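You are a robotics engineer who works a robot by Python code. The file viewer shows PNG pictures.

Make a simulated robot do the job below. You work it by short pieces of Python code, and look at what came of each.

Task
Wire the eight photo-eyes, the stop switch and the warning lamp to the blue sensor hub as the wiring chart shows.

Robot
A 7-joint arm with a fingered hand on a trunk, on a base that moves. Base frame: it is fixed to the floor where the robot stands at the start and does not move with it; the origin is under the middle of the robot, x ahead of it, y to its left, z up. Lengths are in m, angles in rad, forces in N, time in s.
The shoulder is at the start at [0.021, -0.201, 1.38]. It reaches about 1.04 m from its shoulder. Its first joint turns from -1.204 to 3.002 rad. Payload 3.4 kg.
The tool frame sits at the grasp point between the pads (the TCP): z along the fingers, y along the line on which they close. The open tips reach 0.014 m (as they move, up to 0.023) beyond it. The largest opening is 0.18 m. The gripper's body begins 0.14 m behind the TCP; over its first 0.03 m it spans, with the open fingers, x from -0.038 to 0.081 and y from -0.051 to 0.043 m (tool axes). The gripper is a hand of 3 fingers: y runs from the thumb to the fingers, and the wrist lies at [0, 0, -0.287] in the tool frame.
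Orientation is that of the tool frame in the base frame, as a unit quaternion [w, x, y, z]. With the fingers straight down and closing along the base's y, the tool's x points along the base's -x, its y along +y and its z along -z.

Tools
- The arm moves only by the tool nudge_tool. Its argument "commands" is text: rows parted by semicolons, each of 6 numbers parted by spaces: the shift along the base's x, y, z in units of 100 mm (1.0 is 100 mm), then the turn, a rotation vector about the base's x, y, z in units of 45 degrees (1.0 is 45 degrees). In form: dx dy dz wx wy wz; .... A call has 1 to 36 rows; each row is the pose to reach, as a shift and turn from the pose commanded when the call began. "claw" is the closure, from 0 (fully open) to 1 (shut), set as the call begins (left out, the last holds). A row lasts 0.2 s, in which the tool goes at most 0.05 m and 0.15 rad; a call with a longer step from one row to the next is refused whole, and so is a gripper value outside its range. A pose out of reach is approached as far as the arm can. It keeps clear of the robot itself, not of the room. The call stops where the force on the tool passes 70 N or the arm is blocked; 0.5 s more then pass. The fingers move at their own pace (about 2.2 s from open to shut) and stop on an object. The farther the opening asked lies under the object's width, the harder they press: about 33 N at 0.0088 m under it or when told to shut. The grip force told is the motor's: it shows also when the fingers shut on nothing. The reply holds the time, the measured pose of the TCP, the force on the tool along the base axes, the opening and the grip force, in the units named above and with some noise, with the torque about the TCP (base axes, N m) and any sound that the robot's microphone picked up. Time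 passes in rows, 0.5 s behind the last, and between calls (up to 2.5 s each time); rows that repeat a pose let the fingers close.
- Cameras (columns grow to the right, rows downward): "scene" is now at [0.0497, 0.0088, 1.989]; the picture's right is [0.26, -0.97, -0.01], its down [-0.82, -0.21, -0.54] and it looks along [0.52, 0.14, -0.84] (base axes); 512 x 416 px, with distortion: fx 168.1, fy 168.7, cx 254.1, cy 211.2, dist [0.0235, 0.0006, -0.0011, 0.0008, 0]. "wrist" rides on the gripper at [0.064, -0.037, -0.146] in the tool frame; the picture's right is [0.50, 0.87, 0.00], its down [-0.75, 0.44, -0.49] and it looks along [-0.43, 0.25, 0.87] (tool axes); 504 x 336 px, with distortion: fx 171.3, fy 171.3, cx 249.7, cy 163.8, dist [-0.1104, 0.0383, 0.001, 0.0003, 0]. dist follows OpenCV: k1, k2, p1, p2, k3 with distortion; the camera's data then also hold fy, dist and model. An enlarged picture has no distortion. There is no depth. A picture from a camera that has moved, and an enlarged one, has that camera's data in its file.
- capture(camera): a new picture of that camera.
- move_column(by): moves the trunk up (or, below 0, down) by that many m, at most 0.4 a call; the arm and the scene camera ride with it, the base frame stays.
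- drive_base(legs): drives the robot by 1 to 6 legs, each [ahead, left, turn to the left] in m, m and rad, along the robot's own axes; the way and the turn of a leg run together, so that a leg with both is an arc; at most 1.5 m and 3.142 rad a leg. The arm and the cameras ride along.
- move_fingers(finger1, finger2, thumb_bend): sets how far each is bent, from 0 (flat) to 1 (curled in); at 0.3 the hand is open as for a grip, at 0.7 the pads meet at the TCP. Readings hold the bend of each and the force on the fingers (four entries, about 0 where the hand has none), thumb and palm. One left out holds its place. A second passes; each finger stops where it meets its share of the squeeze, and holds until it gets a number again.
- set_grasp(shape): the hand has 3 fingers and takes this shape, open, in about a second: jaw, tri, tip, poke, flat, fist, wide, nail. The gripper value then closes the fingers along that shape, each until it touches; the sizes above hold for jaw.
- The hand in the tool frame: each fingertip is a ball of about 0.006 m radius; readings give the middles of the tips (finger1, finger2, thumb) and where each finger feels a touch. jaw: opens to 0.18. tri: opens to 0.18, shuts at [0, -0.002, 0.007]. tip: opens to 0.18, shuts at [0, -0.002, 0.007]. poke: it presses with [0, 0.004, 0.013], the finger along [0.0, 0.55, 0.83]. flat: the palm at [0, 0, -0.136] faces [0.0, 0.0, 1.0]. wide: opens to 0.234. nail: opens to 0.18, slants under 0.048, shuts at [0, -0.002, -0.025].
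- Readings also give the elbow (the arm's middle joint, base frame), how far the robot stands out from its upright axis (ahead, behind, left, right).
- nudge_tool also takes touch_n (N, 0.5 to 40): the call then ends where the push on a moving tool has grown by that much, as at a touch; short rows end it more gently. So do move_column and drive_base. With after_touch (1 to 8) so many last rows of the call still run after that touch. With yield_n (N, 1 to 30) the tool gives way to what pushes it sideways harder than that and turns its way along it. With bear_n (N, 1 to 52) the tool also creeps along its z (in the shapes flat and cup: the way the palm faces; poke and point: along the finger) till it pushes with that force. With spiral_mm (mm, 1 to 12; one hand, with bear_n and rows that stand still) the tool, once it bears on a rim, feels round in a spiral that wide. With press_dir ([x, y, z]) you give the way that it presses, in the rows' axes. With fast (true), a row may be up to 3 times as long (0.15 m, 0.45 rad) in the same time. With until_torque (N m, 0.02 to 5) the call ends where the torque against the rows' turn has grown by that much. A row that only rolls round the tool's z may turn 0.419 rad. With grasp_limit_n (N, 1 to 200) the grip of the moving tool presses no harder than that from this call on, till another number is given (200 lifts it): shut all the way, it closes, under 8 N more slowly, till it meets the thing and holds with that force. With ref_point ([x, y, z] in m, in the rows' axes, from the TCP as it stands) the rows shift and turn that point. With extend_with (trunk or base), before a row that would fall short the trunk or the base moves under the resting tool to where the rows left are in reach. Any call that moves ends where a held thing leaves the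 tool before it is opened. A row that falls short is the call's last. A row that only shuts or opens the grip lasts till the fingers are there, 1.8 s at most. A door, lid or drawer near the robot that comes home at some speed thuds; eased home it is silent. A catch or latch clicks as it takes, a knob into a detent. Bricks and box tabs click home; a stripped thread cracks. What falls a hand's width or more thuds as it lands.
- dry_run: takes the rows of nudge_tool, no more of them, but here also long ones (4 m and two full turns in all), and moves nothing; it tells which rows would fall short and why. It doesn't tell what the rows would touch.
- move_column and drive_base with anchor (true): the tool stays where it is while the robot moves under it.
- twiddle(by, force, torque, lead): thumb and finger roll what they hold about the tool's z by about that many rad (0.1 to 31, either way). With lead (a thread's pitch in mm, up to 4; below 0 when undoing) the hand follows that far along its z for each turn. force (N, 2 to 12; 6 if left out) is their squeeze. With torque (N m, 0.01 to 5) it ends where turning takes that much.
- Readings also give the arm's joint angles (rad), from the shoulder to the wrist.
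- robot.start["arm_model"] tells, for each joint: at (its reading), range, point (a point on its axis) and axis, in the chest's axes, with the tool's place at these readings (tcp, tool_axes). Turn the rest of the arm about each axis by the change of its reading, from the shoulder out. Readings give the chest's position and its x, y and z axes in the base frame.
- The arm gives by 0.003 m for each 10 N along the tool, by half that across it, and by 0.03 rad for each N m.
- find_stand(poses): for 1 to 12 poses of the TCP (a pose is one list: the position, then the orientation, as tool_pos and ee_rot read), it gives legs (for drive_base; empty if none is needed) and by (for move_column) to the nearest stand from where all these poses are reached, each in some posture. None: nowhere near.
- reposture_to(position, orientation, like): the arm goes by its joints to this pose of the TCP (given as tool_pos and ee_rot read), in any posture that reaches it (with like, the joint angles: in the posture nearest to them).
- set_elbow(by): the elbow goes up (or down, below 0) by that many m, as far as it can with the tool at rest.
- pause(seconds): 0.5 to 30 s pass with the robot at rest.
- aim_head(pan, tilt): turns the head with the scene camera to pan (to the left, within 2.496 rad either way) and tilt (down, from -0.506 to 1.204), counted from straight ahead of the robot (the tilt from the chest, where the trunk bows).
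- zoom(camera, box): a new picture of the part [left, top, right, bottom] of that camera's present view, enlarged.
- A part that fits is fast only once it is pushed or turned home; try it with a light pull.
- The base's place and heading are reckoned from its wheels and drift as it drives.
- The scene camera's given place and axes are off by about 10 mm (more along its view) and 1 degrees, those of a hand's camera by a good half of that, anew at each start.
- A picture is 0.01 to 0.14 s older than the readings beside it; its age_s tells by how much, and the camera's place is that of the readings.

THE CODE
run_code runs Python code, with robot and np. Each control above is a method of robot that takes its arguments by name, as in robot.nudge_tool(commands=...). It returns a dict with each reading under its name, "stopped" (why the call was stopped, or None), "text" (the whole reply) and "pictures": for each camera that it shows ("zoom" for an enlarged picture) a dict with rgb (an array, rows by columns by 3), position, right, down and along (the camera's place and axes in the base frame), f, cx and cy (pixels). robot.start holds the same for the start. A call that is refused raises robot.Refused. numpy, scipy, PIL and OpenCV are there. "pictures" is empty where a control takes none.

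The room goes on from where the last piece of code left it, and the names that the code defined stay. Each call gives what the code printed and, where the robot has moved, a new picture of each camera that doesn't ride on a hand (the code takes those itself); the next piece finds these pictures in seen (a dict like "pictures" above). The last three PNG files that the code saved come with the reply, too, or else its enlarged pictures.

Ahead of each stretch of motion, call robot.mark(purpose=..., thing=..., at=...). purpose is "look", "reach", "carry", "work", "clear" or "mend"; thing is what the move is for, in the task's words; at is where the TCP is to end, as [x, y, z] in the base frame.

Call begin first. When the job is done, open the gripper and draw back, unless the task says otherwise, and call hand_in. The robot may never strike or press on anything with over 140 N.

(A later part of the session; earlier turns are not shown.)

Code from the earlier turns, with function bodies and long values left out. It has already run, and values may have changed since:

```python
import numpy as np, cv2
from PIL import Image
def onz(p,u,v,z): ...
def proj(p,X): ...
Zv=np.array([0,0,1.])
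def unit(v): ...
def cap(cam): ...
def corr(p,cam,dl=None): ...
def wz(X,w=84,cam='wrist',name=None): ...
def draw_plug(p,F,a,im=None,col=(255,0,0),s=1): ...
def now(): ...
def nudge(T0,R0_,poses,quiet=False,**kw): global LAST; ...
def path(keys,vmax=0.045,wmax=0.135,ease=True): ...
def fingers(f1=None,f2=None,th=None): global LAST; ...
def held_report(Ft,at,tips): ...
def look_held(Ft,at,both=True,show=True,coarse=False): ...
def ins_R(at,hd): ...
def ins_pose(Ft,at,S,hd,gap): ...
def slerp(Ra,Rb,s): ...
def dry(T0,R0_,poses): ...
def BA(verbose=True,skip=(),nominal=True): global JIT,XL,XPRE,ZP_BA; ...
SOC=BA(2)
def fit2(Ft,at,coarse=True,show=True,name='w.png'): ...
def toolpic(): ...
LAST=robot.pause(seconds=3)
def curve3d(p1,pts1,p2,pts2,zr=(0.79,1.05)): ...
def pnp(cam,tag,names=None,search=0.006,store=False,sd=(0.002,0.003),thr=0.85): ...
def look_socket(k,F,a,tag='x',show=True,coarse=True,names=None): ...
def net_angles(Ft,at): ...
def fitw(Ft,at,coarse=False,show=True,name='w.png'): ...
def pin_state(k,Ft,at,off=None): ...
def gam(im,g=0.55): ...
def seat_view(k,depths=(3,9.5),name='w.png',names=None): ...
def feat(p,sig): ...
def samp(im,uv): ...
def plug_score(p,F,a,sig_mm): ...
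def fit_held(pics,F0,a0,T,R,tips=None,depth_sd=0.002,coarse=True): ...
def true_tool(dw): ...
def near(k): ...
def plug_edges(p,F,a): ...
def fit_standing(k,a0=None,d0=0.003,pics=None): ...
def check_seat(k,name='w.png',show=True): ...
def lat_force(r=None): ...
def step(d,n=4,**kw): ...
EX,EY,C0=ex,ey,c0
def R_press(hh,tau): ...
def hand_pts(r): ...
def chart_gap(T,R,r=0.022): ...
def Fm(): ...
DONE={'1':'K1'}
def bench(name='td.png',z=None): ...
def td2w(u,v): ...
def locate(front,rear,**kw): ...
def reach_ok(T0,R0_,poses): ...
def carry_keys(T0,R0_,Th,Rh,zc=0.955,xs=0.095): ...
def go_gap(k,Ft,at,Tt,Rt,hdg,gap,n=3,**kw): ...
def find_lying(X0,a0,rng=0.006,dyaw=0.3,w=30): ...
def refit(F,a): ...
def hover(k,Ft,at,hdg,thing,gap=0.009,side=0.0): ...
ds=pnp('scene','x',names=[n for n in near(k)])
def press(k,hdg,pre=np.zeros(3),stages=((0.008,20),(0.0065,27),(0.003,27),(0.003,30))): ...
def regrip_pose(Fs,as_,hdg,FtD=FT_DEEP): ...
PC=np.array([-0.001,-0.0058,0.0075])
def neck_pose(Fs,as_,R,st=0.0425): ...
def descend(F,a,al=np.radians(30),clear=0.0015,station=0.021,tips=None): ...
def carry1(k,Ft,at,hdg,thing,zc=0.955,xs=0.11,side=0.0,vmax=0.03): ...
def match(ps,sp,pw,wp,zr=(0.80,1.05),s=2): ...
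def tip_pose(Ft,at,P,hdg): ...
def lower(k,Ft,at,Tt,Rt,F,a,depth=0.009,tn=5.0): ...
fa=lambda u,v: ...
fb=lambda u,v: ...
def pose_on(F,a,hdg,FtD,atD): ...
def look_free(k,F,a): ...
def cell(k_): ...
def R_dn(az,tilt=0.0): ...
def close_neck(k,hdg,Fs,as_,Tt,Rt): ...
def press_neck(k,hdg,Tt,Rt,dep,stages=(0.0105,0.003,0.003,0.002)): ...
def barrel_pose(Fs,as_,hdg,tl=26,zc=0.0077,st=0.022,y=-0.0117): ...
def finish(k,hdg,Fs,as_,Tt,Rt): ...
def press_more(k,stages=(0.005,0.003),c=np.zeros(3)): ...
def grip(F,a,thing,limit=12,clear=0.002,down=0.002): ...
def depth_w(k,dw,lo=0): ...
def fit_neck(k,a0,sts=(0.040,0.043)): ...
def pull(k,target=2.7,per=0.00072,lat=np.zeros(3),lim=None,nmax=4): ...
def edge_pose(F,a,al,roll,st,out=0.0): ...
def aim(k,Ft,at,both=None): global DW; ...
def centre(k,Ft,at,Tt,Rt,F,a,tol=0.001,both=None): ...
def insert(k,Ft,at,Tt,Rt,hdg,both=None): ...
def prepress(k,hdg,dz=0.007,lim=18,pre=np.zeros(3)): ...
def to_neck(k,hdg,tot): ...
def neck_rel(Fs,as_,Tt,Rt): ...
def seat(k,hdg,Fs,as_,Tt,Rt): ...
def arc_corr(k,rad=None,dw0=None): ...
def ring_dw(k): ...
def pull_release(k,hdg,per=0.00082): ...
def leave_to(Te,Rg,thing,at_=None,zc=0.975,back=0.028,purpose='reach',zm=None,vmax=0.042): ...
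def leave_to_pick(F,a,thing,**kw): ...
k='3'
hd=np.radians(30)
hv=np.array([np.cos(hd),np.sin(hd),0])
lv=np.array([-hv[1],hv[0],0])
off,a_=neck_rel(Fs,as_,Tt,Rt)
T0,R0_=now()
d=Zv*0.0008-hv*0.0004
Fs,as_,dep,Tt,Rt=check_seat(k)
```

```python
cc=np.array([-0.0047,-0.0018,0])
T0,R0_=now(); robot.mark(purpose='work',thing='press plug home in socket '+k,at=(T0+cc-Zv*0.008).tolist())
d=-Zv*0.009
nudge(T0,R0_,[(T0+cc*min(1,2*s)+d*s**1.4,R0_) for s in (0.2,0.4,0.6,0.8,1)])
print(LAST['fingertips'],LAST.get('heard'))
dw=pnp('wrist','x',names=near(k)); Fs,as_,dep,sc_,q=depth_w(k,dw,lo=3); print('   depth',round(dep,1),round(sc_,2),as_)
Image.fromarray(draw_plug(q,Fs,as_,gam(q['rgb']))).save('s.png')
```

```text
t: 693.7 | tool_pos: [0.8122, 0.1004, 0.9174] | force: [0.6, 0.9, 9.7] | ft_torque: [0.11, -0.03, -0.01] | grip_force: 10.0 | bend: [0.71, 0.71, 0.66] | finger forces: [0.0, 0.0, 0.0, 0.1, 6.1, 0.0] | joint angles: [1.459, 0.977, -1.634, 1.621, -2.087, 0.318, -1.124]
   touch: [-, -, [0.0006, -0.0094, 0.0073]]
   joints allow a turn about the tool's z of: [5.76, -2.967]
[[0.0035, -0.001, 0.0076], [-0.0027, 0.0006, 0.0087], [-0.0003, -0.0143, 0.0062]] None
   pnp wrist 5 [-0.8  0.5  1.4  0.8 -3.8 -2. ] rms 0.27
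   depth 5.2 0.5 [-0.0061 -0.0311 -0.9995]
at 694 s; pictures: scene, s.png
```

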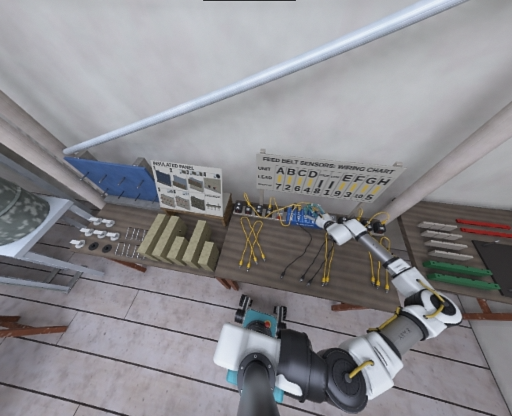

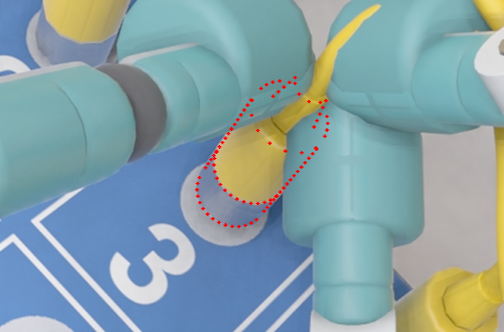

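```python
snap=press_more(k,stages=(0.0055,0.003),c=-lv*0.0007-hv*0.0003)
print(snap,LAST['fingertips'],LAST.get('heard'))
dw=pnp('wrist','x',names=near(k)); Fs,as_,dep,sc_,q=depth_w(k,dw,lo=3); print('   depth',round(dep,1),round(sc_,2),as_)
Image.fromarray(draw_plug(q,Fs,as_,gam(q['rgb']))).save('s.png')
```

```text
t: 694.6 | tool_pos: [0.8104, 0.0993, 0.91] | force: [-0.9, 0.1, 10.3] | ft_torque: [0.11, -0.05, 0.01] | grip_force: 9.9 | bend: [0.71, 0.71, 0.66] | finger forces: [0.0, 0.1, 0.1, 0.1, 6.7, 0.0] | joint angles: [1.456, 0.976, -1.642, 1.613, -2.077, 0.307, -1.136]
   touch: [-, -, [0.0006, -0.0103, 0.0067]]
   joints allow a turn about the tool's z of: [5.76, -2.967]
   heard: snap
True [[0.0035, -0.001, 0.0076], [-0.0027, 0.0006, 0.0087], [-0.0003, -0.0143, 0.0062]] snap
   pnp wrist 5 [-0.5 -0.2  0.1  2.2 -3.7 -0.6] rms 0.23
   depth 10.1 0.46 [-0.0143 -0.0078 -0.9999]
at 695 s; pictures: scene, s.png
```

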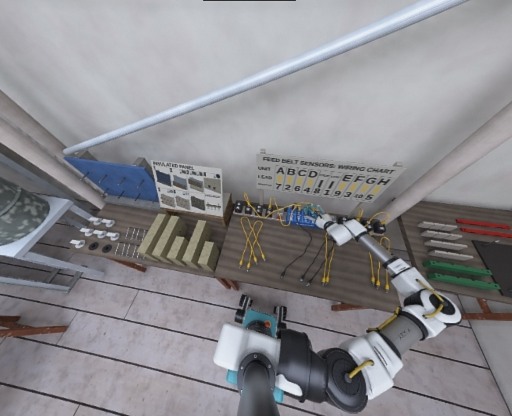

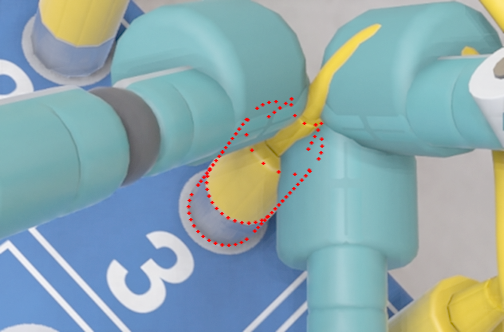

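```python
r=pull_release(k,hd); print(r)
if r[1]>9: DONE['3']='R2'
s1=wz(SOC[k]+Zv*0.04-EY*0.06,50,'scene'); Image.fromarray(s1['rgb']).resize((1024,832),Image.LANCZOS).save('s.png')
p=cap('wrist'); Image.fromarray(gam(p['rgb'],0.8)).resize((1008,672),Image.LANCZOS).save('a.png')
```

```text
pull [ 0.3 -0.2 -0.1] [0.3, -0.2, -0.1] [0.8093, 0.0999, 0.9148] 1.9 None
   pull [ 0.35 -0.21 -0.35] [0.4, -0.1, -0.3] [0.81, 0.0995, 0.915] 0.6 None
t: 698.3 | tool_pos: [0.8111, 0.0997, 0.9176] | force: [0.3, 0.1, -1.8] | mean force: [-0.01, 0.31, -1.73] | ft_torque: [-0.02, -0.01, -0.03] | grip_force: 0.1 | bend: [0.71, 0.69, 0.61] | finger forces: [0.1, 0.0, 0.0, 0.0, 0.0, 0.1] | joint angles: [1.473, 0.983, -1.639, 1.632, -2.065, 0.339, -1.14]
   tips [[0.0029, 0.0026, 0.0073], [-0.0069, 0.0045, 0.0084], [0.0003, -0.0259, 0.0075]] gap 0.0143
   pnp wrist 5 [-0.1 -0.3  1.7  0.8 -3.1 -2.1] rms 0.4
   depth 10.2 0.6 [ 0.0082  0.0054 -1.    ]
(np.float64(-0.35), np.float64(10.154863410732473))
at 698 s; pictures: scene, w.png, s.png, a.png
```

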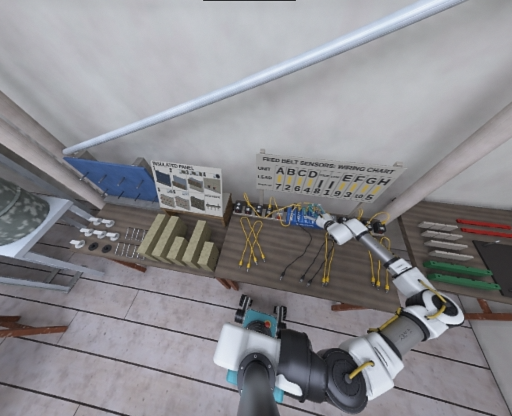

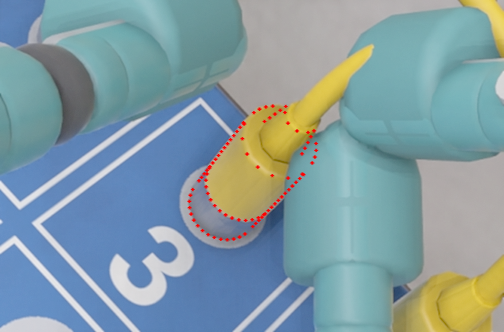

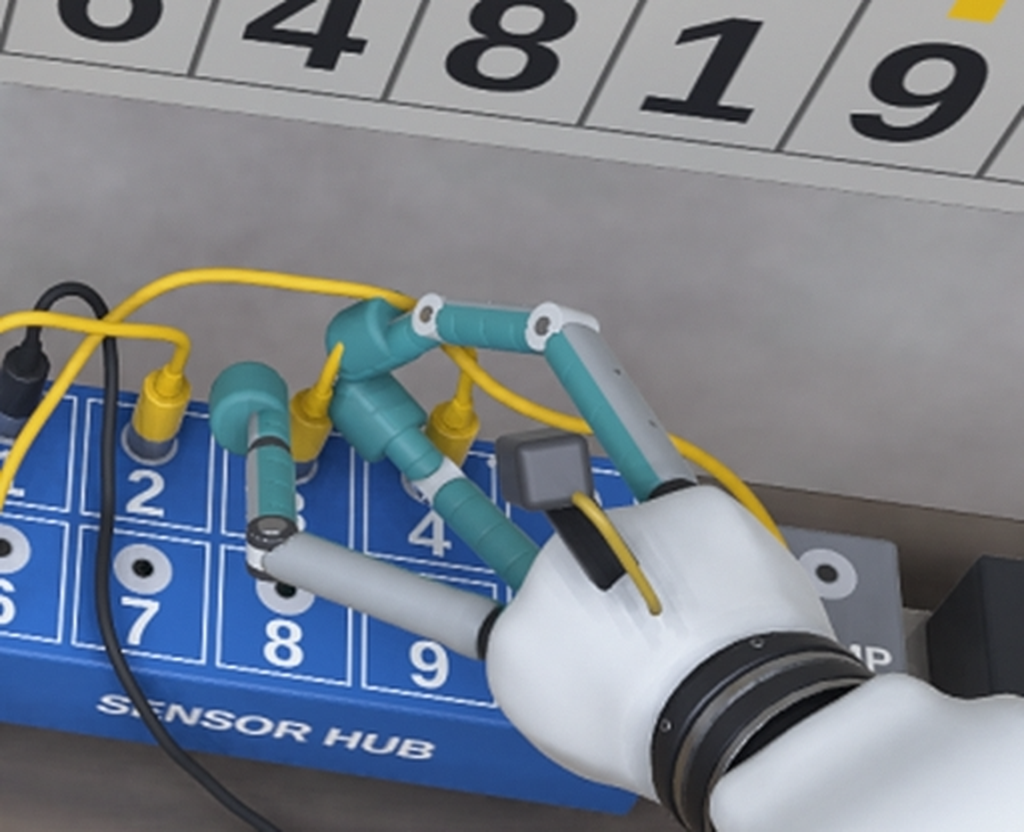

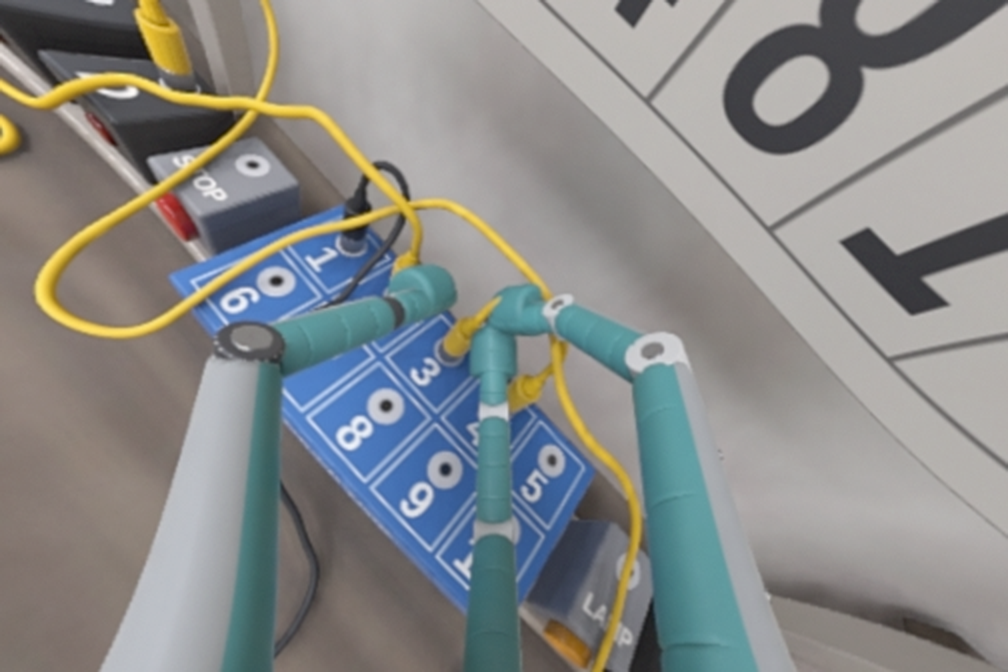

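```python
out=bench()
```

```text
at 698 s; pictures: td.png
```

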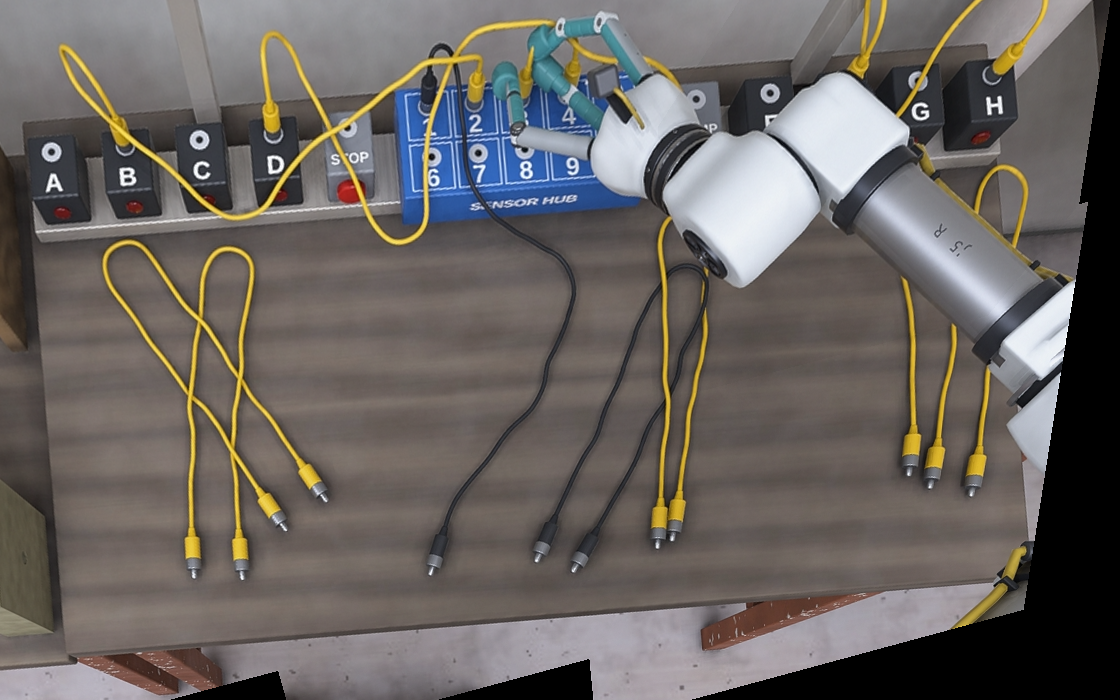

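```python
Fp,ap=locate((909,466),(912,435))
T0,R0_=now()
robot.mark(purpose='clear',thing='plug in socket 3',at=(T0-hv*0.03-Zv*0.004).tolist())
nudge(T0,R0_,[(T0-Zv*0.005-hv*0.003-lv*0.001,R0_),(T0-Zv*0.007-hv*0.012-lv*0.002,R0_),(T0-Zv*0.004-hv*0.028-lv*0.002,R0_)])
print(LAST['fingertips'])
dw=ring_dw(k); Fs,as_,dep,sc_,q=depth_w(k,dw,lo=4); print('   depth',round(dep,1),round(sc_,2),as_)
s1=wz(SOC[k]+Zv*0.04-EY*0.04,44,'scene'); Image.fromarray(np.hstack([draw_plug(q,Fs,as_,gam(q['rgb']))[:330],s1['rgb'][43:373]])).save('w.png')
```

```text
scene fit [ 0.4824 -0.2892  0.8078] [-0.9957  0.0928  0.    ] 0.62
t: 700.2 | tool_pos: [0.7873, 0.0848, 0.9118] | force: [-0.1, -0.5, -0.2] | ft_torque: [0.0, -0.03, -0.03] | grip_force: 0.1 | bend: [0.7, 0.7, 0.61] | finger forces: [0.0, 0.0, 0.0, 0.0, 0.0, 0.0] | joint angles: [1.445, 1.049, -1.625, 1.698, -2.098, 0.333, -1.126]
   joints allow a turn about the tool's z of: [5.76, -2.967]
[[0.0046, 0.0029, 0.0065], [-0.0065, 0.0032, 0.0074], [0.0001, -0.027, 0.0073]]
   pnp wrist 5 [-0.8  0.2 -0.1 -0.5 -2.1 -0.8] rms 0.52
   depth 10.1 0.67 [-0.0156  0.0081 -0.9998]
at 700 s; pictures: scene, s.png, w.png
```

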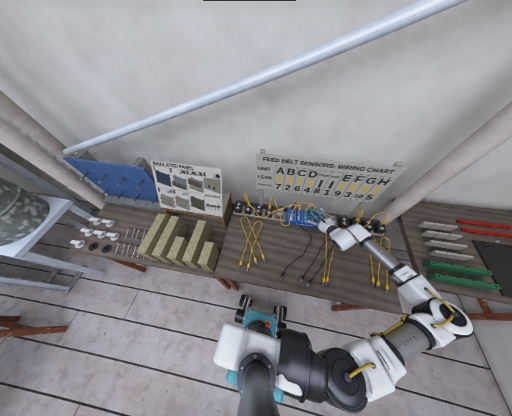

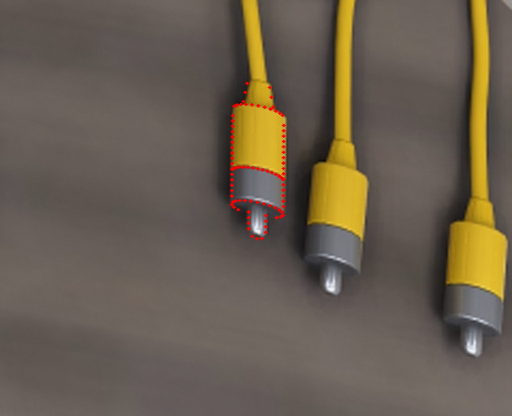

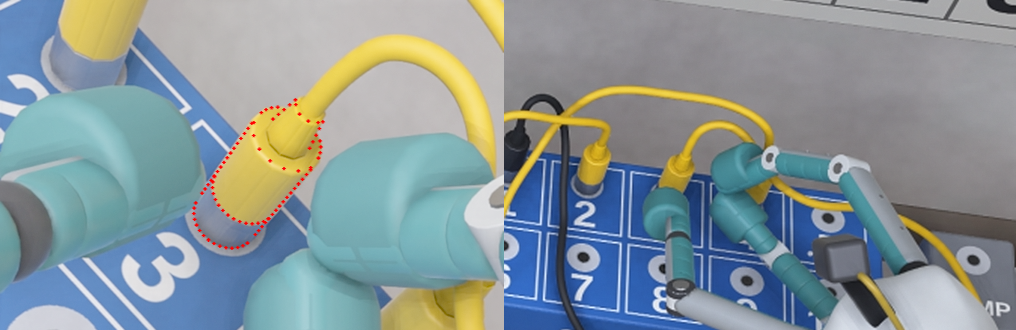

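```python
thing='free plug of the H lead'
Tg,Rg=leave_to_pick(Fp,ap,thing,back=0.006,zc=0.965)
F2,a2,s=refit(Fp,ap); print(LAST['fingertips'])
s1=wz(SOC['5']+Zv*0.02-EY*0.10-EX*0.04,80,'scene'); Image.fromarray(s1['rgb']).resize((1024,832),Image.LANCZOS).save('s.png')
```

```text
chart gap 84 rows 16
t: 703.9 | tool_pos: [0.5064, -0.3033, 0.842] | force: [-0.2, 0.5, 0.3] | ft_torque: [0.02, -0.01, -0.03] | grip_force: 0.1 | bend: [0.7, 0.7, 0.61] | finger forces: [0.0, 0.1, 0.1, 0.0, 0.0, 0.0] | joint angles: [1.646, 1.178, -1.847, 1.138, -1.534, 1.751, -1.511]
   joints allow a turn about the tool's z of: [4.538, -1.396]
hover fit [ 0.4813 -0.2896  0.8078] [-0.995   0.0994  0.    ] 0.68 shift [-1.1 -0.4  0. ]
[[0.0046, 0.0029, 0.0065], [-0.0065, 0.0032, 0.0074], [0.0001, -0.027, 0.0073]]
at 704 s; pictures: scene, w.png, s.png
```

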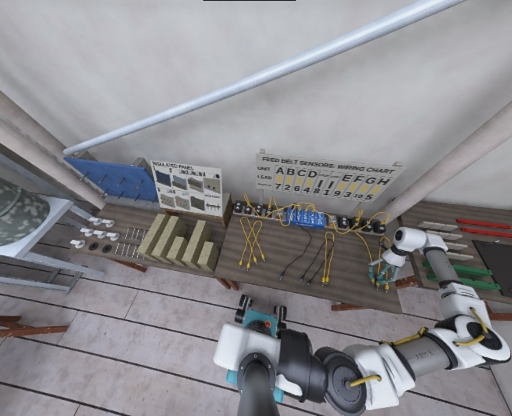

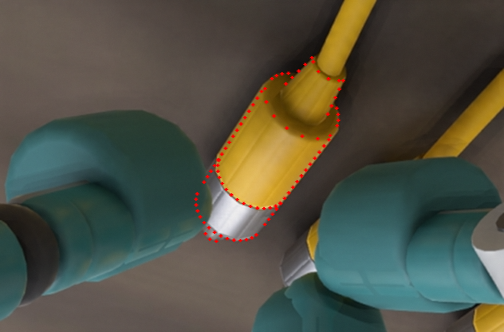

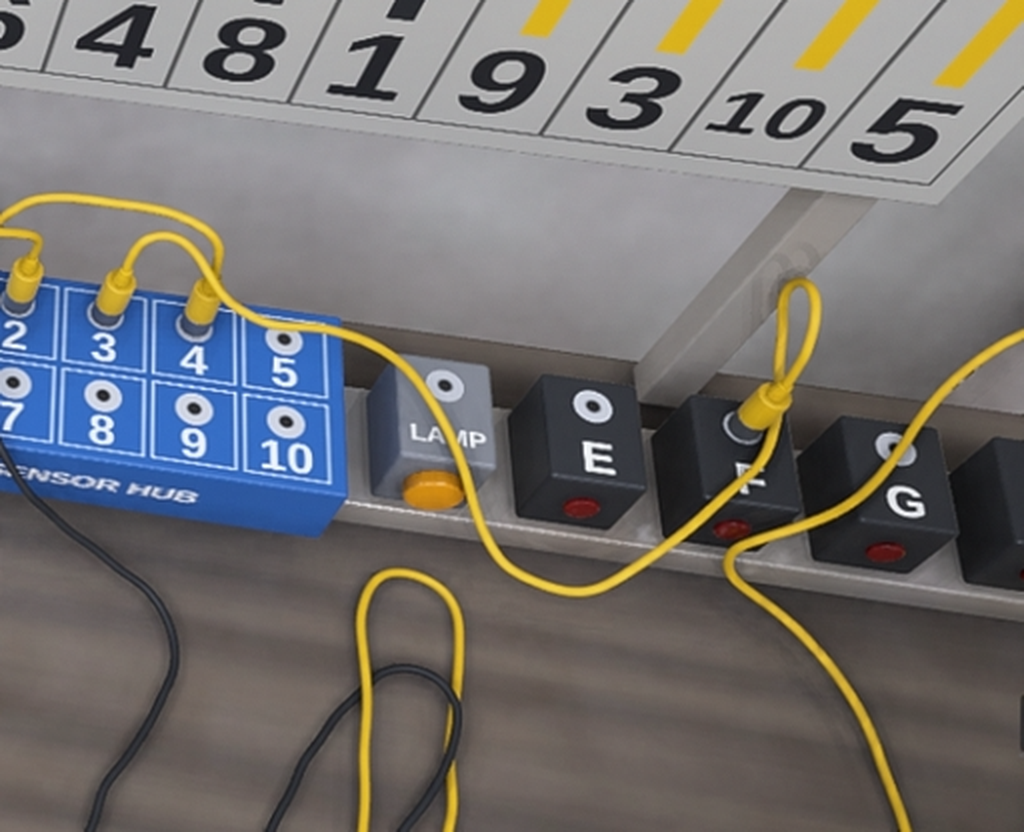

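```python
ps=corr(s1,'scene',ds); pw=corr(p,'wrist',dw)
match(ps,[(200,255),(225,295),(260,320),(300,328),(340,332),(390,352),(430,400),(460,470)],pw,[(556,340),(558,380),(570,415),(595,450),(620,475),(636,510),(632,560),(615,630),(598,670)])
Ft,at=grip(F2,a2,thing,clear=0.001)
```

```text
(200, 255) []
(225, 295) []
(260, 320) []
(300, 328) [[0.737, 0.048, 0.996]]
(340, 332) [[0.764, 0.021, 0.96]]
(390, 352) [[0.79, -0.014, 0.916]]
(430, 400) [[0.787, -0.043, 0.887]]
(460, 470) [[0.765, -0.065, 0.866]]
wrist fit [ 0.4813 -0.2896  0.8078] [-0.9951  0.0988  0.    ] 0.68 shift [-0. -0.  0.]
stopped: stopped in row 9: the force on the tool changed by as much as was asked; the commanded pose now lies on the row's line, as far along as the tool got | t: 706.2 | tool_pos: [0.5076, -0.3017, 0.8182] | force: [-0.2, -0.7, 0.5] | ft_torque: [0.06, -0.01, -0.02] | grip_force: 1.2 | bend: [0.7, 0.7, 0.61] | finger forces: [0.1, 0.1, 0.1, 0.0, 1.5, 0.0] | joint angles: [1.597, 1.164, -1.847, 1.114, -1.524, 1.707, -1.511]
   touch: [-, -, [0.0044, -0.0292, 0.015]]
   joints allow a turn about the tool's z of: [4.538, -1.396]
   stopped in row 9: the force on the tool changed by as much as was asked; the commanded pose now lies on the row's line, as far along as the tool got
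   off [-0.   0.4  2.7]
t: 707.4 | tool_pos: [0.5072, -0.3008, 0.8159] | force: [-0.7, 1.3, 1.3] | mean force: [-0.22, 0.51, 2.7] | ft_torque: [0.01, 0.01, 0.02] | grip_force: 12.1 | bend: [0.71, 0.71, 0.63] | finger forces: [0.0, 0.1, 0.0, 0.0, 11.8, 0.0] | joint angles: [1.593, 1.162, -1.847, 1.11, -1.522, 1.703, -1.513]
   touch: [-, -, [-0.0004, -0.0168, 0.0071]]
   joints allow a turn about the tool's z of: [4.538, -1.396]
   in hand F [-0.0222 -0.0101  0.0176] a [-0.9172 -0.0036  0.3984] tilt 23.5 stations [28.  20.3 24.5] radii [11.9 11.9 11. ]
   score 0.48
   contact angles toward tips (f1,f2,thumb) [-8.  8.  7.]
   tips [[0.004, 0.0025, 0.0071], [-0.0044, 0.0006, 0.006], [0.0006, -0.0207, 0.0065]]
at 707 s; pictures: scene, w.png
```

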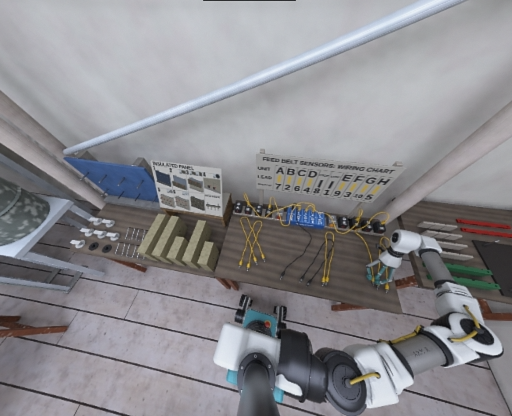

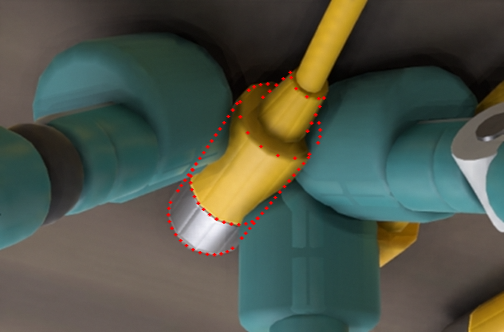

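```python
k='5'; hd=np.radians(30); thing='plug of the H lead to port 5'
Ft,at=carry1(k,Ft,at,hd,thing,zc=0.955,xs=0.10,side=0.0)
dw=pnp('wrist','x',names=near(k))
pw=corr(cap('wrist'),'wrist',dw); Image.fromarray(gam(pw['rgb'],0.8)).resize((1008,672),Image.LANCZOS).save('a.png')
ps=corr(wz(SOC['5']+Zv*0.02-EY*0.08-EX*0.04,70,'scene'),'scene',ds); Image.fromarray(ps['rgb']).resize((1024,832),Image.LANCZOS).save('s.png')
```

```text
t: 712.3 | tool_pos: [0.7201, -0.0, 0.9536] | force: [-0.2, 0.3, -0.6] | ft_torque: [0.02, 0.02, -0.02] | grip_force: 8.5 | bend: [0.71, 0.71, 0.63] | finger forces: [0.1, 0.1, 0.0, 0.0, 7.5, 0.1] | joint angles: [1.522, 1.353, -1.82, 1.838, -1.534, 0.07, -1.74]
   touch: [-, -, [0.0, -0.0172, 0.0061]]
   joints allow a turn about the tool's z of: [6.283, -2.793]
   in hand F [-0.0217 -0.0105  0.0182] a [-0.9205 -0.0243  0.3899] tilt 22.9 stations [28.1 20.4 24.1] radii [11.5 11.9 11.3]
   score 0.51
   contact angles toward tips (f1,f2,thumb) [-4. 12. 12.]
   turned in hand by 1.3
   pnp wrist 4 [-1.   0.7  0.6  1.4 -4.   0.6] rms 0.29
at 712 s; pictures: scene, w.png, a.png, s.png
```

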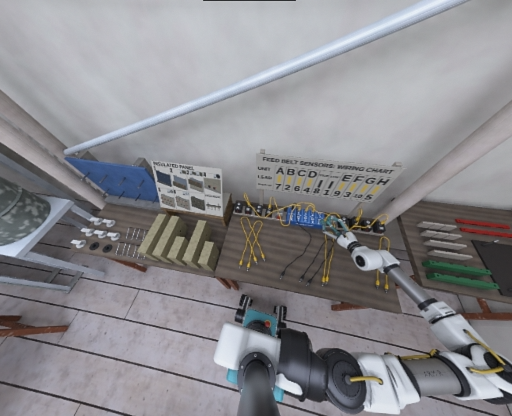

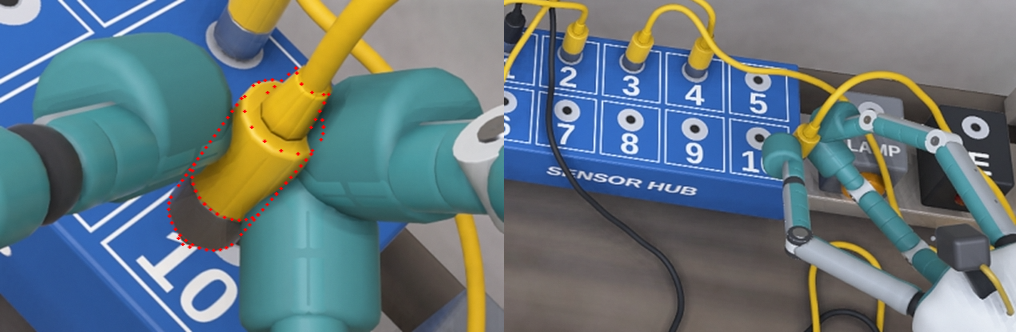

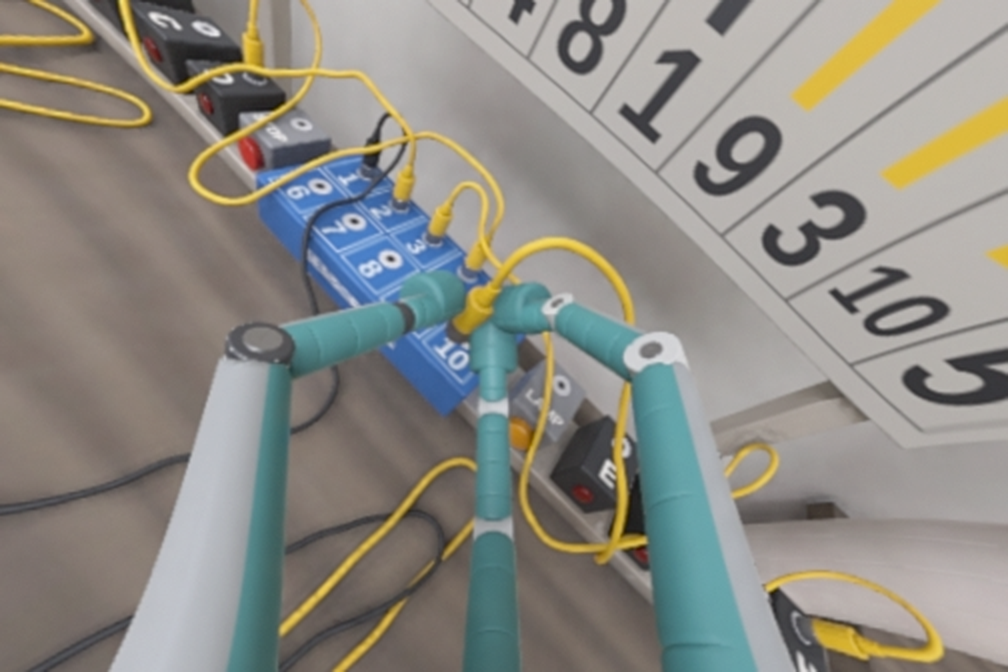

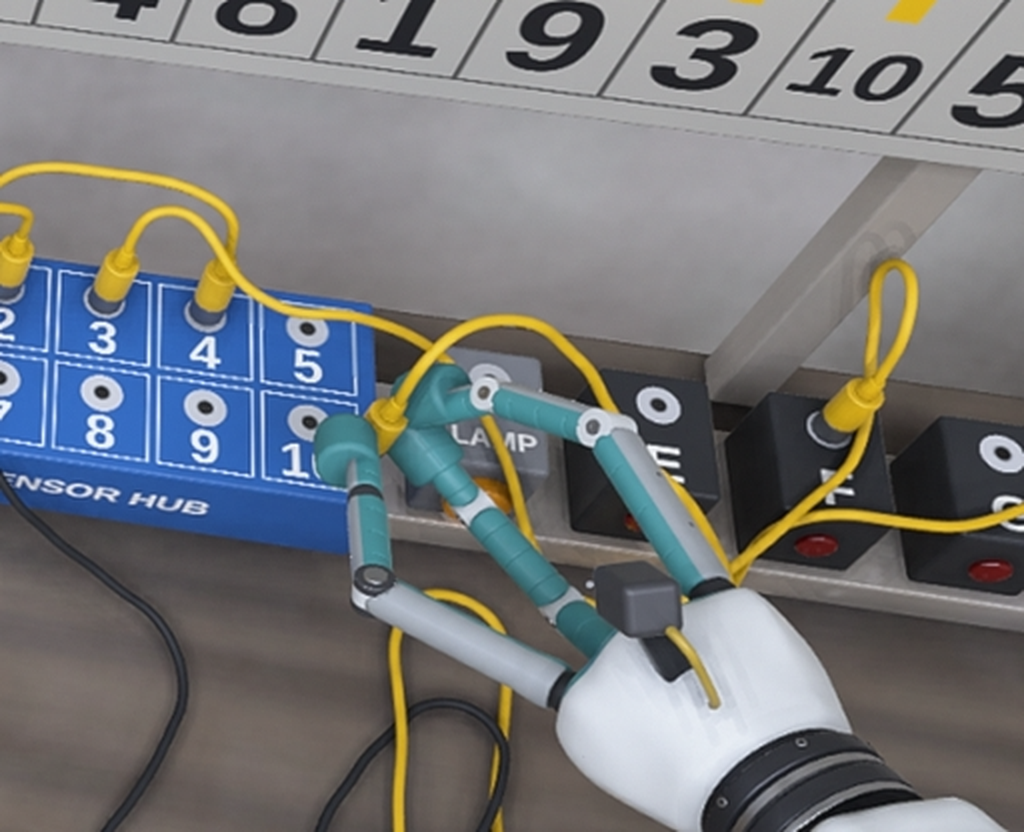

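```python
pw2=corr(wz(SOC['5']+Zv*0.02,200),'wrist',dw); Image.fromarray(gam(pw2['rgb'],0.8)).resize((1008,672),Image.LANCZOS).save('a.png')
for z in (0.868,0.88,0.89,0.90,0.91,0.92):
    print(z,[ (onz(ps,u/2,v/2,z).round(3).tolist(), (proj(pw2,onz(ps,u/2,v/2,z))[0]*2).round().tolist()) for u,v in ((245,285),(300,312),(380,322))])
```

```text
0.868 [([0.833, 0.05, 0.868], [457.0, 293.0]), ([0.825, 0.025, 0.868], [487.0, 350.0]), ([0.828, -0.009, 0.868], [555.0, 417.0])]
0.88 [([0.825, 0.053, 0.88], [452.0, 274.0]), ([0.817, 0.028, 0.88], [483.0, 333.0]), ([0.82, -0.005, 0.88], [554.0, 402.0])]
0.89 [([0.818, 0.055, 0.89], [447.0, 258.0]), ([0.81, 0.031, 0.89], [479.0, 318.0]), ([0.813, -0.002, 0.89], [552.0, 389.0])]
0.9 [([0.811, 0.057, 0.9], [442.0, 239.0]), ([0.803, 0.033, 0.9], [475.0, 301.0]), ([0.806, 0.001, 0.9], [551.0, 375.0])]
0.91 [([0.804, 0.059, 0.91], [436.0, 219.0]), ([0.796, 0.036, 0.91], [470.0, 283.0]), ([0.799, 0.003, 0.91], [549.0, 359.0])]
0.92 [([0.797, 0.062, 0.92], [430.0, 197.0]), ([0.789, 0.039, 0.92], [465.0, 263.0]), ([0.792, 0.006, 0.92], [547.0, 342.0])]
at 712 s; pictures: a.png
```

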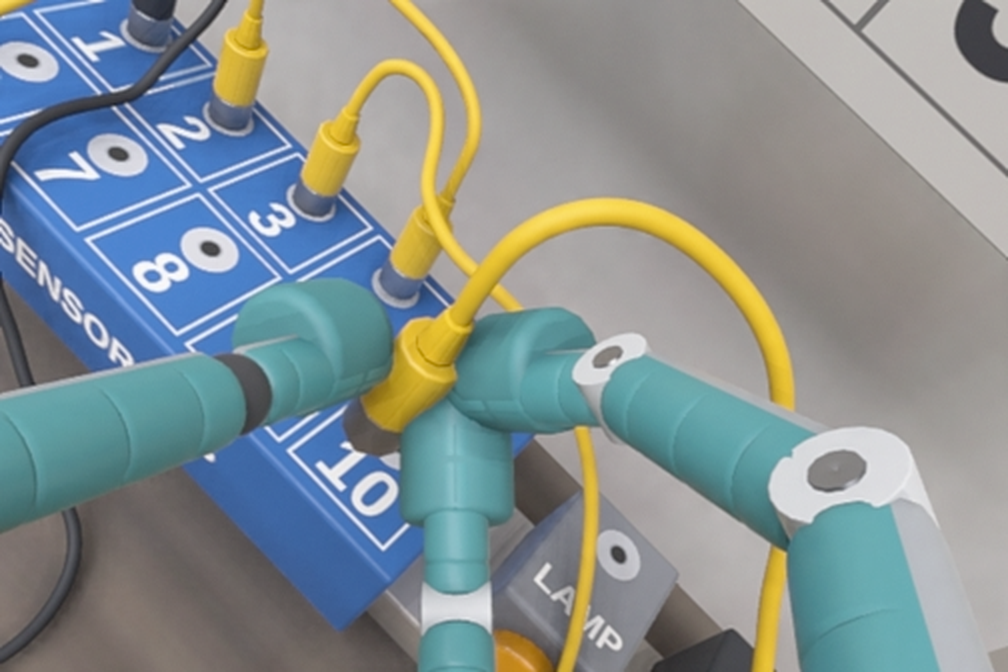

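```python
def hover_over(k,Ft,at,hdg,thing,ztip=0.93,gap=0.006,off=np.zeros(3)):
    T0,R0_=now(); Th,Rh=ins_pose(Ft,at,SOC[k],hdg,gap); top=Th+Zv*(ztip-SOC[k][2]-gap)+off
    m=T0+(top-T0)*np.array([0.55,0.55,1.0]); 
    poses=path([(T0,R0_),(m,slerp(R0_,Rh,0.8)),(top-(top-T0)*[0.08,0.08,0]-Zv*0.002,Rh),(Th+off*0.7+Zv*(top[2]-Th[2])*0.6,Rh),(Th,Rh)],vmax=0.022,wmax=0.08)
    print('chart gap',round(min(chart_gap(*p_,0.008) for p_ in poses)*1000),'rows',len(poses))
    if not reach_ok(T0,R0_,poses): raise RuntimeError('reach')
    robot.mark(purpose='carry',thing=thing,at=Th.tolist())
    nudge(T0,R0_,poses)
    if LAST['stopped']: raise RuntimeError('stopped')
    return aim(k,Ft,at)
Ft,at,Tt,Rt,F,a=hover_over(k,Ft,at,hd,thing,ztip=0.928)
s1=wz(SOC[k]+Zv*0.03-EY*0.03,44,'scene'); Image.fromarray(s1['rgb']).save('s.png')
```

```text
chart gap 54 rows 9
t: 715.3 | tool_pos: [0.8157, 0.0127, 0.91] | force: [0.4, -0.1, 0.7] | ft_torque: [-0.01, 0.0, -0.01] | grip_force: 8.2 | bend: [0.71, 0.71, 0.63] | finger forces: [0.1, 0.1, 0.0, 0.0, 7.3, 0.1] | joint angles: [1.108, 1.101, -1.417, 1.527, -1.143, 0.093, -2.279]
   touch: [-, -, [0.0002, -0.0167, 0.0065]]
   joints allow a turn about the tool's z of: [6.283, -0.873]
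   pnp wrist 6 [-0.2 -0.8  0.9  1.5 -2.4  0.7] rms 0.41
   wrist only: tip-hole [-0.5  4.7  6.9] axis [ 0.006  0.023 -1.   ] score 0.47
   both: tip-hole [-1.   4.4  7.6] axis [ 0.005  0.02  -1.   ] ang 21
   in hand F [-0.0215 -0.0108  0.0186] a [-0.9153 -0.0365  0.4012] tilt 23.7 stations [28.2 20.5 24. ] radii [11.5 12.  11.3]
at 715 s; pictures: scene, w.png, s.png
```

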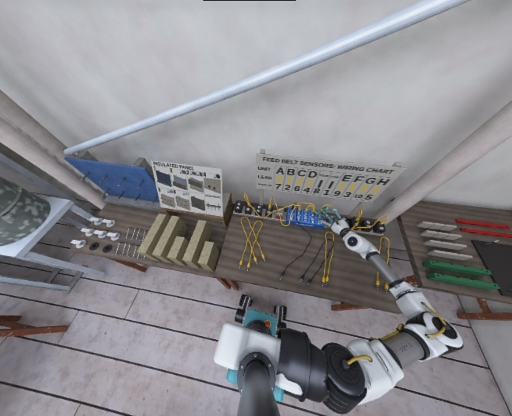

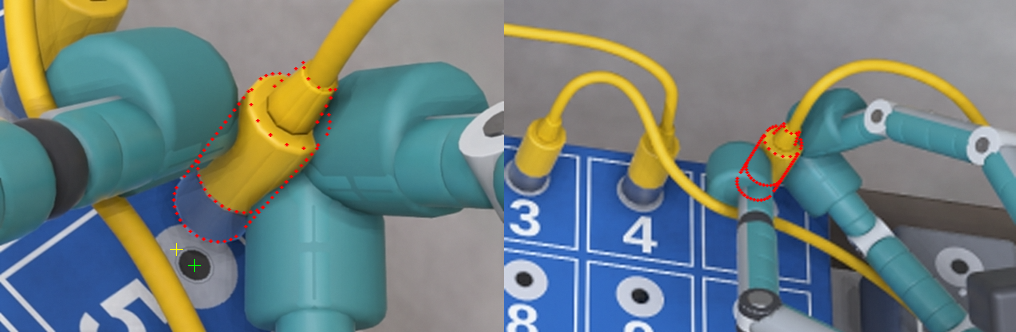

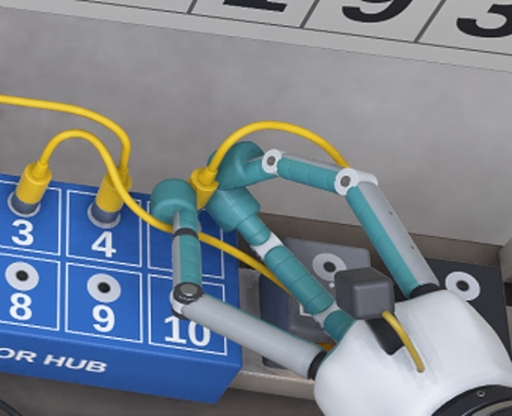

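```python
Fs,as_,dep,Tt,Rt=insert(k,Ft,at,Tt,Rt,hd)
```

```text
pnp wrist 6 [-0.4 -0.5  0.   1.6 -2.9  1.5] rms 0.28
   wrist only: tip-hole [-0.5 -0.1  0.7] axis [-0.001 -0.013 -1.   ] score 0.49
   both: tip-hole [-0.8 -0.2  1. ] axis [-0.005 -0.013 -1.   ] ang 21
   in hand F [-0.0217 -0.0104  0.0185] a [-0.9202 -0.0241  0.3906] tilt 23.0 stations [28.2 20.5 24.2] radii [11.4 11.9 11.4]
   contact angles toward tips (f1,f2,thumb) [-2. 14. 13.]
stopped: stopped in row 4: the force on the tool changed by as much as was asked; the commanded pose now lies on the row's line, as far along as the tool got | t: 718.3 | tool_pos: [0.8176, 0.0085, 0.8997] | force: [-1.3, 0.4, 1.4] | ft_torque: [0.03, 0.02, -0.01] | grip_force: 12.0 | bend: [0.71, 0.71, 0.63] | finger forces: [0.0, 0.0, 0.0, 0.1, 10.2, 0.0] | joint angles: [1.07, 1.093, -1.384, 1.506, -1.028, 0.113, -2.431]
   touch: [-, -, [-0.0002, -0.0173, 0.0086]]
   joints allow a turn about the tool's z of: [6.283, -0.698]
   stopped in row 4: the force on the tool changed by as much as was asked; the commanded pose now lies on the row's line, as far along as the tool got
   pnp wrist 6 [-0.4  0.5  0.5  1.6 -3.   0.2] rms 0.21
   standing in 5 depth mm 3.1 axis [-0.022  0.005 -1.   ] lean 1.3 score [0.45, 0.35]
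   in hand F [-0.0217 -0.0112  0.0184] a [-0.9219 -0.0486  0.3845] tilt 22.6 stations [27.4 21.2 24.4] radii [12.4 11.8 10.6]
   contact angles toward tips (f1,f2,thumb) [-2. 14. 14.]
at 718 s; pictures: scene, w.png
```

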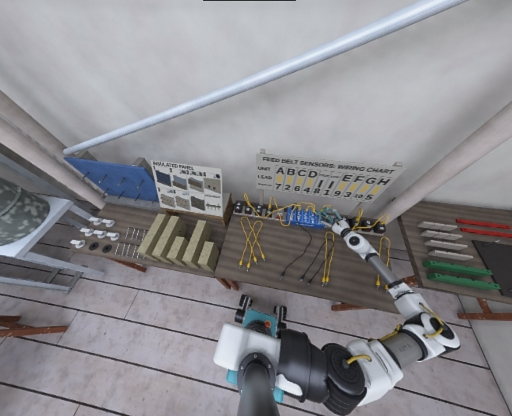

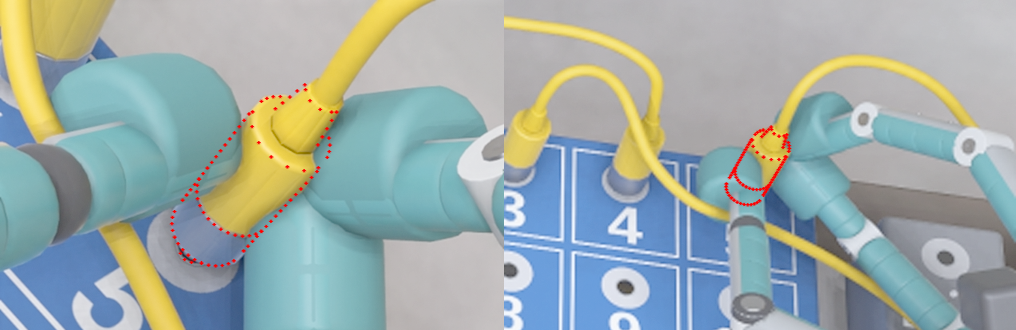

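```python
def to_neck(k,hdg,tot,bias=0.0016):
    hv=np.array([np.cos(hdg),np.sin(hdg),0]); lv=np.array([-hv[1],hv[0],0])
    T0,R0_=now(); d=-tot*[1,1,0]*0.7+Zv*(max(Fm()[2],0)*0.00075+0.0005)
    robot.mark(purpose='reach',thing='shoulder of the plug in socket '+k,at=(T0+Zv*0.02).tolist())
    nudge(T0,R0_,[(T0+d,R0_)],quiet=True)
    fingers(0.70,0.70,0.61)
    Fs,as_,dep,Tt,Rt=check_seat(k)
    if dep<3.0 or -as_[2]<np.cos(np.radians(10)): raise RuntimeError('plug not standing well')
    Rn=ins_R(unit([-0.875,0,0.484]),hdg)
    d=neck_pose(Fs,as_,Rn)+hv*bias-lv*0.0008-Tt; dv=d*[0,0,1]+hv*(d@hv); dl=d-dv
    nudge(Tt,Rt,[(Tt+dv*0.5,slerp(Rt,Rn,0.4)),(Tt+dv+dl*0.2,slerp(Rt,Rn,0.8)),(Tt+dv+dl,Rn)],quiet=True)
    Fs,as_,dep,Tt,Rt=check_seat(k)
    off0=neck_pose(Fs,as_,Rt)-Tt; off,a_=neck_rel(Fs,as_,Tt,Rt); off=(off*2+off0)/3
    print('   neck outward %.1f left %.1f up %.1f'%(off@hv*1000,off@lv*1000,off[2]*1000))
    return Fs,as_,dep,Tt,Rt,off
tot=prepress(k,hd)
Fs,as_,dep,Tt,Rt,off=to_neck(k,hd,tot)
```

```text
t: 719.5 | tool_pos: [0.8166, 0.008, 0.8946] | force: [-1.5, -0.9, 3.7] | ft_torque: [0.04, 0.0, -0.02] | grip_force: 4.9 | bend: [0.7, 0.71, 0.63] | finger forces: [0.0, 0.0, 0.1, 0.0, 4.1, 0.0] | joint angles: [1.038, 1.086, -1.356, 1.503, -1.021, 0.112, -2.454]
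   touch: [-, -, [-0.0002, -0.0161, 0.0083]]
   joints allow a turn about the tool's z of: [6.283, -0.698]
t: 721.3 | tool_pos: [0.8173, 0.0085, 0.8952] | force: [0.3, 0.1, 0.5] | mean force: [-0.18, -0.29, 0.61] | ft_torque: [-0.03, 0.01, 0.0] | grip_force: 0.0 | bend: [0.7, 0.7, 0.61] | finger forces: [0.1, 0.1, 0.0, 0.0, 0.1, 0.0] | joint angles: [1.056, 1.089, -1.374, 1.506, -1.03, 0.11, -2.44]
   tips [[0.0063, 0.0027, 0.0071], [-0.0061, 0.0035, 0.0065], [-0.0001, -0.0277, 0.0079]] gap 0.0152
   pnp wrist 6 [ 0.1  0.4  1.   1.9 -3.2 -0.7] rms 0.29
   standing in 5 depth mm 4.2 axis [-0.074 -0.066 -0.995] lean 5.7 score [0.63, 0.49]
   in hand F [-0.0185 -0.0107  0.0178] a [-0.9509 -0.0153  0.3092] tilt 18.0 stations [27.1 15.5 20.3] radii [13.2 15.6 17.7]
   contact angles toward tips (f1,f2,thumb) [11. 22. 26.]
   pnp wrist 6 [-0.1 -0.   1.6  1.1 -1.6  0.4] rms 0.35
   standing in 5 depth mm 3.7 axis [ 0.021 -0.085 -0.996] lean 5.0 score [0.65, 0.42]
   in hand F [-0.036  -0.0086  0.0194] a [-0.9021  0.0706  0.4258] tilt 25.2 stations [42.6 31.6 38.6] radii [15.9 14.4 17.2]
   contact angles toward tips (f1,f2,thumb) [-28. -15. -23.]
   free fit [-0.0362 -0.0089  0.0191] [-0.9151  0.0452  0.4008] 0.69 neck offset tool [ 3.6 -5.  -5.5] world [-5.4  2.8  5.6]
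   neck outward -3.6 left 5.3 up 5.6
at 722 s; pictures: scene, w.png
```

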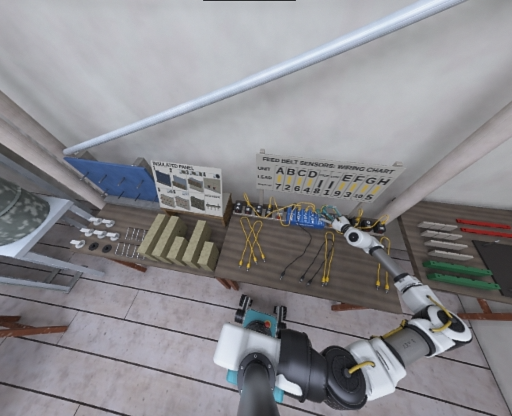

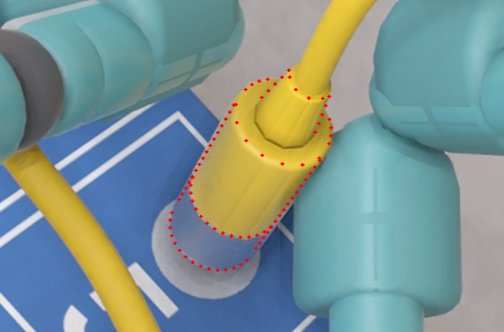

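```python
print(LAST['text']); print(now()[0],Tt)
```

```text
t: 722.3
tool_pos: [0.8226, 0.0143, 0.9124]
ee_rot: [-0.133, 0.82, 0.229, 0.507]
force: [0.1, 0.1, -0.1]
ft_torque: [-0.08, 0.01, 0.03]
finger_gap: 0.0153
grip_force: 0.1
shape: fingers
bend: [0.7, 0.7, 0.61]
finger forces: [0.0, 0.0, 0.0, 0.0, 0.0, 0.1]
fingertips: [[0.0063, 0.0027, 0.0071], [-0.0061, 0.0035, 0.0065], [-0.0001, -0.0277, 0.0079]]
joint angles: [1.332, 1.091, -1.641, 1.504, -1.145, 0.143, -2.176]
elbow: [0.2975, -0.2787, 1.1383]
joints allow a turn about the tool's z of: [6.283, -0.873]
trunk travel left (down, up): [-0.308, 0.234]
robot x, y, heading: [0.0562, 0.2466, 0.002]
stands out: [0.78, 0.276, 0.263, 0.603]
chest position: [0.0828, 0.2408, 1.2027]
chest axes: [[0.9977, 0.0033, -0.068], [-0.0029, 1.0, 0.0056], [0.068, -0.0054, 0.9977]]
head pan, tilt: [0.258, 1.005]
stopped in row 3: the held thing left the tool; the commanded pose is now the measured one
[0.8224 0.0139 0.9124] [0.8233 0.0144 0.9111]
at 722 s; pictures: none, as the robot has not moved
```

```python
hv=np.array([np.cos(hd),np.sin(hd),0]); lv=np.array([-hv[1],hv[0],0])
def neck_fix(k,hdg,off,out=0.0,left=0.0012):
    hv=np.array([np.cos(hdg),np.sin(hdg),0]); lv=np.array([-hv[1],hv[0],0])
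    T0,R0_=now(); Rn=ins_R(unit([-0.875,0,0.484]),hdg); d=off-hv*out-lv*left+R0_@PC-Rn@PC; dl=lv*(d@lv)
    nudge(T0,R0_,[(T0+(d-dl)*0.9,slerp(R0_,Rn,0.7)),(T0+d,Rn)],quiet=True)
    if LAST['stopped']: print(LAST['stopped'])
    Fs,as_,dep,Tt,Rt=check_seat(k)
    off0=neck_pose(Fs,as_,Rt)-Tt; off,a_=neck_rel(Fs,as_,Tt,Rt); off=(off*2+off0)/3
    print('   neck outward %.1f left %.1f up %.1f'%(off@hv*1000,off@lv*1000,off[2]*1000))
    return Fs,as_,dep,Tt,Rt,off
Fs,as_,dep,Tt,Rt,off=neck_fix(k,hd,off)
```

```text
pnp wrist 6 [-0.4 -0.5 -0.5  1.1 -1.9 -0.8] rms 0.35
   standing in 5 depth mm 4.8 axis [-0.016 -0.085 -0.996] lean 4.9 score [0.57, 0.37]
   in hand F [-0.04   -0.0039  0.027 ] a [-0.9026  0.0639  0.4257] tilt 25.2 stations [49.8 38.8 45.6] radii [ 9.9 10.7 20.9]
   contact angles toward tips (f1,f2,thumb) [-11.  13.   6.]
   free fit [-0.0402 -0.0042  0.0271] [-0.8958  0.0646  0.4398] 0.59 neck offset tool [-1.1 -1.1  0.9] world [-0.3  1.1 -1.4]
   neck outward 0.5 left 1.0 up -1.3
at 723 s; pictures: scene, w.png
```

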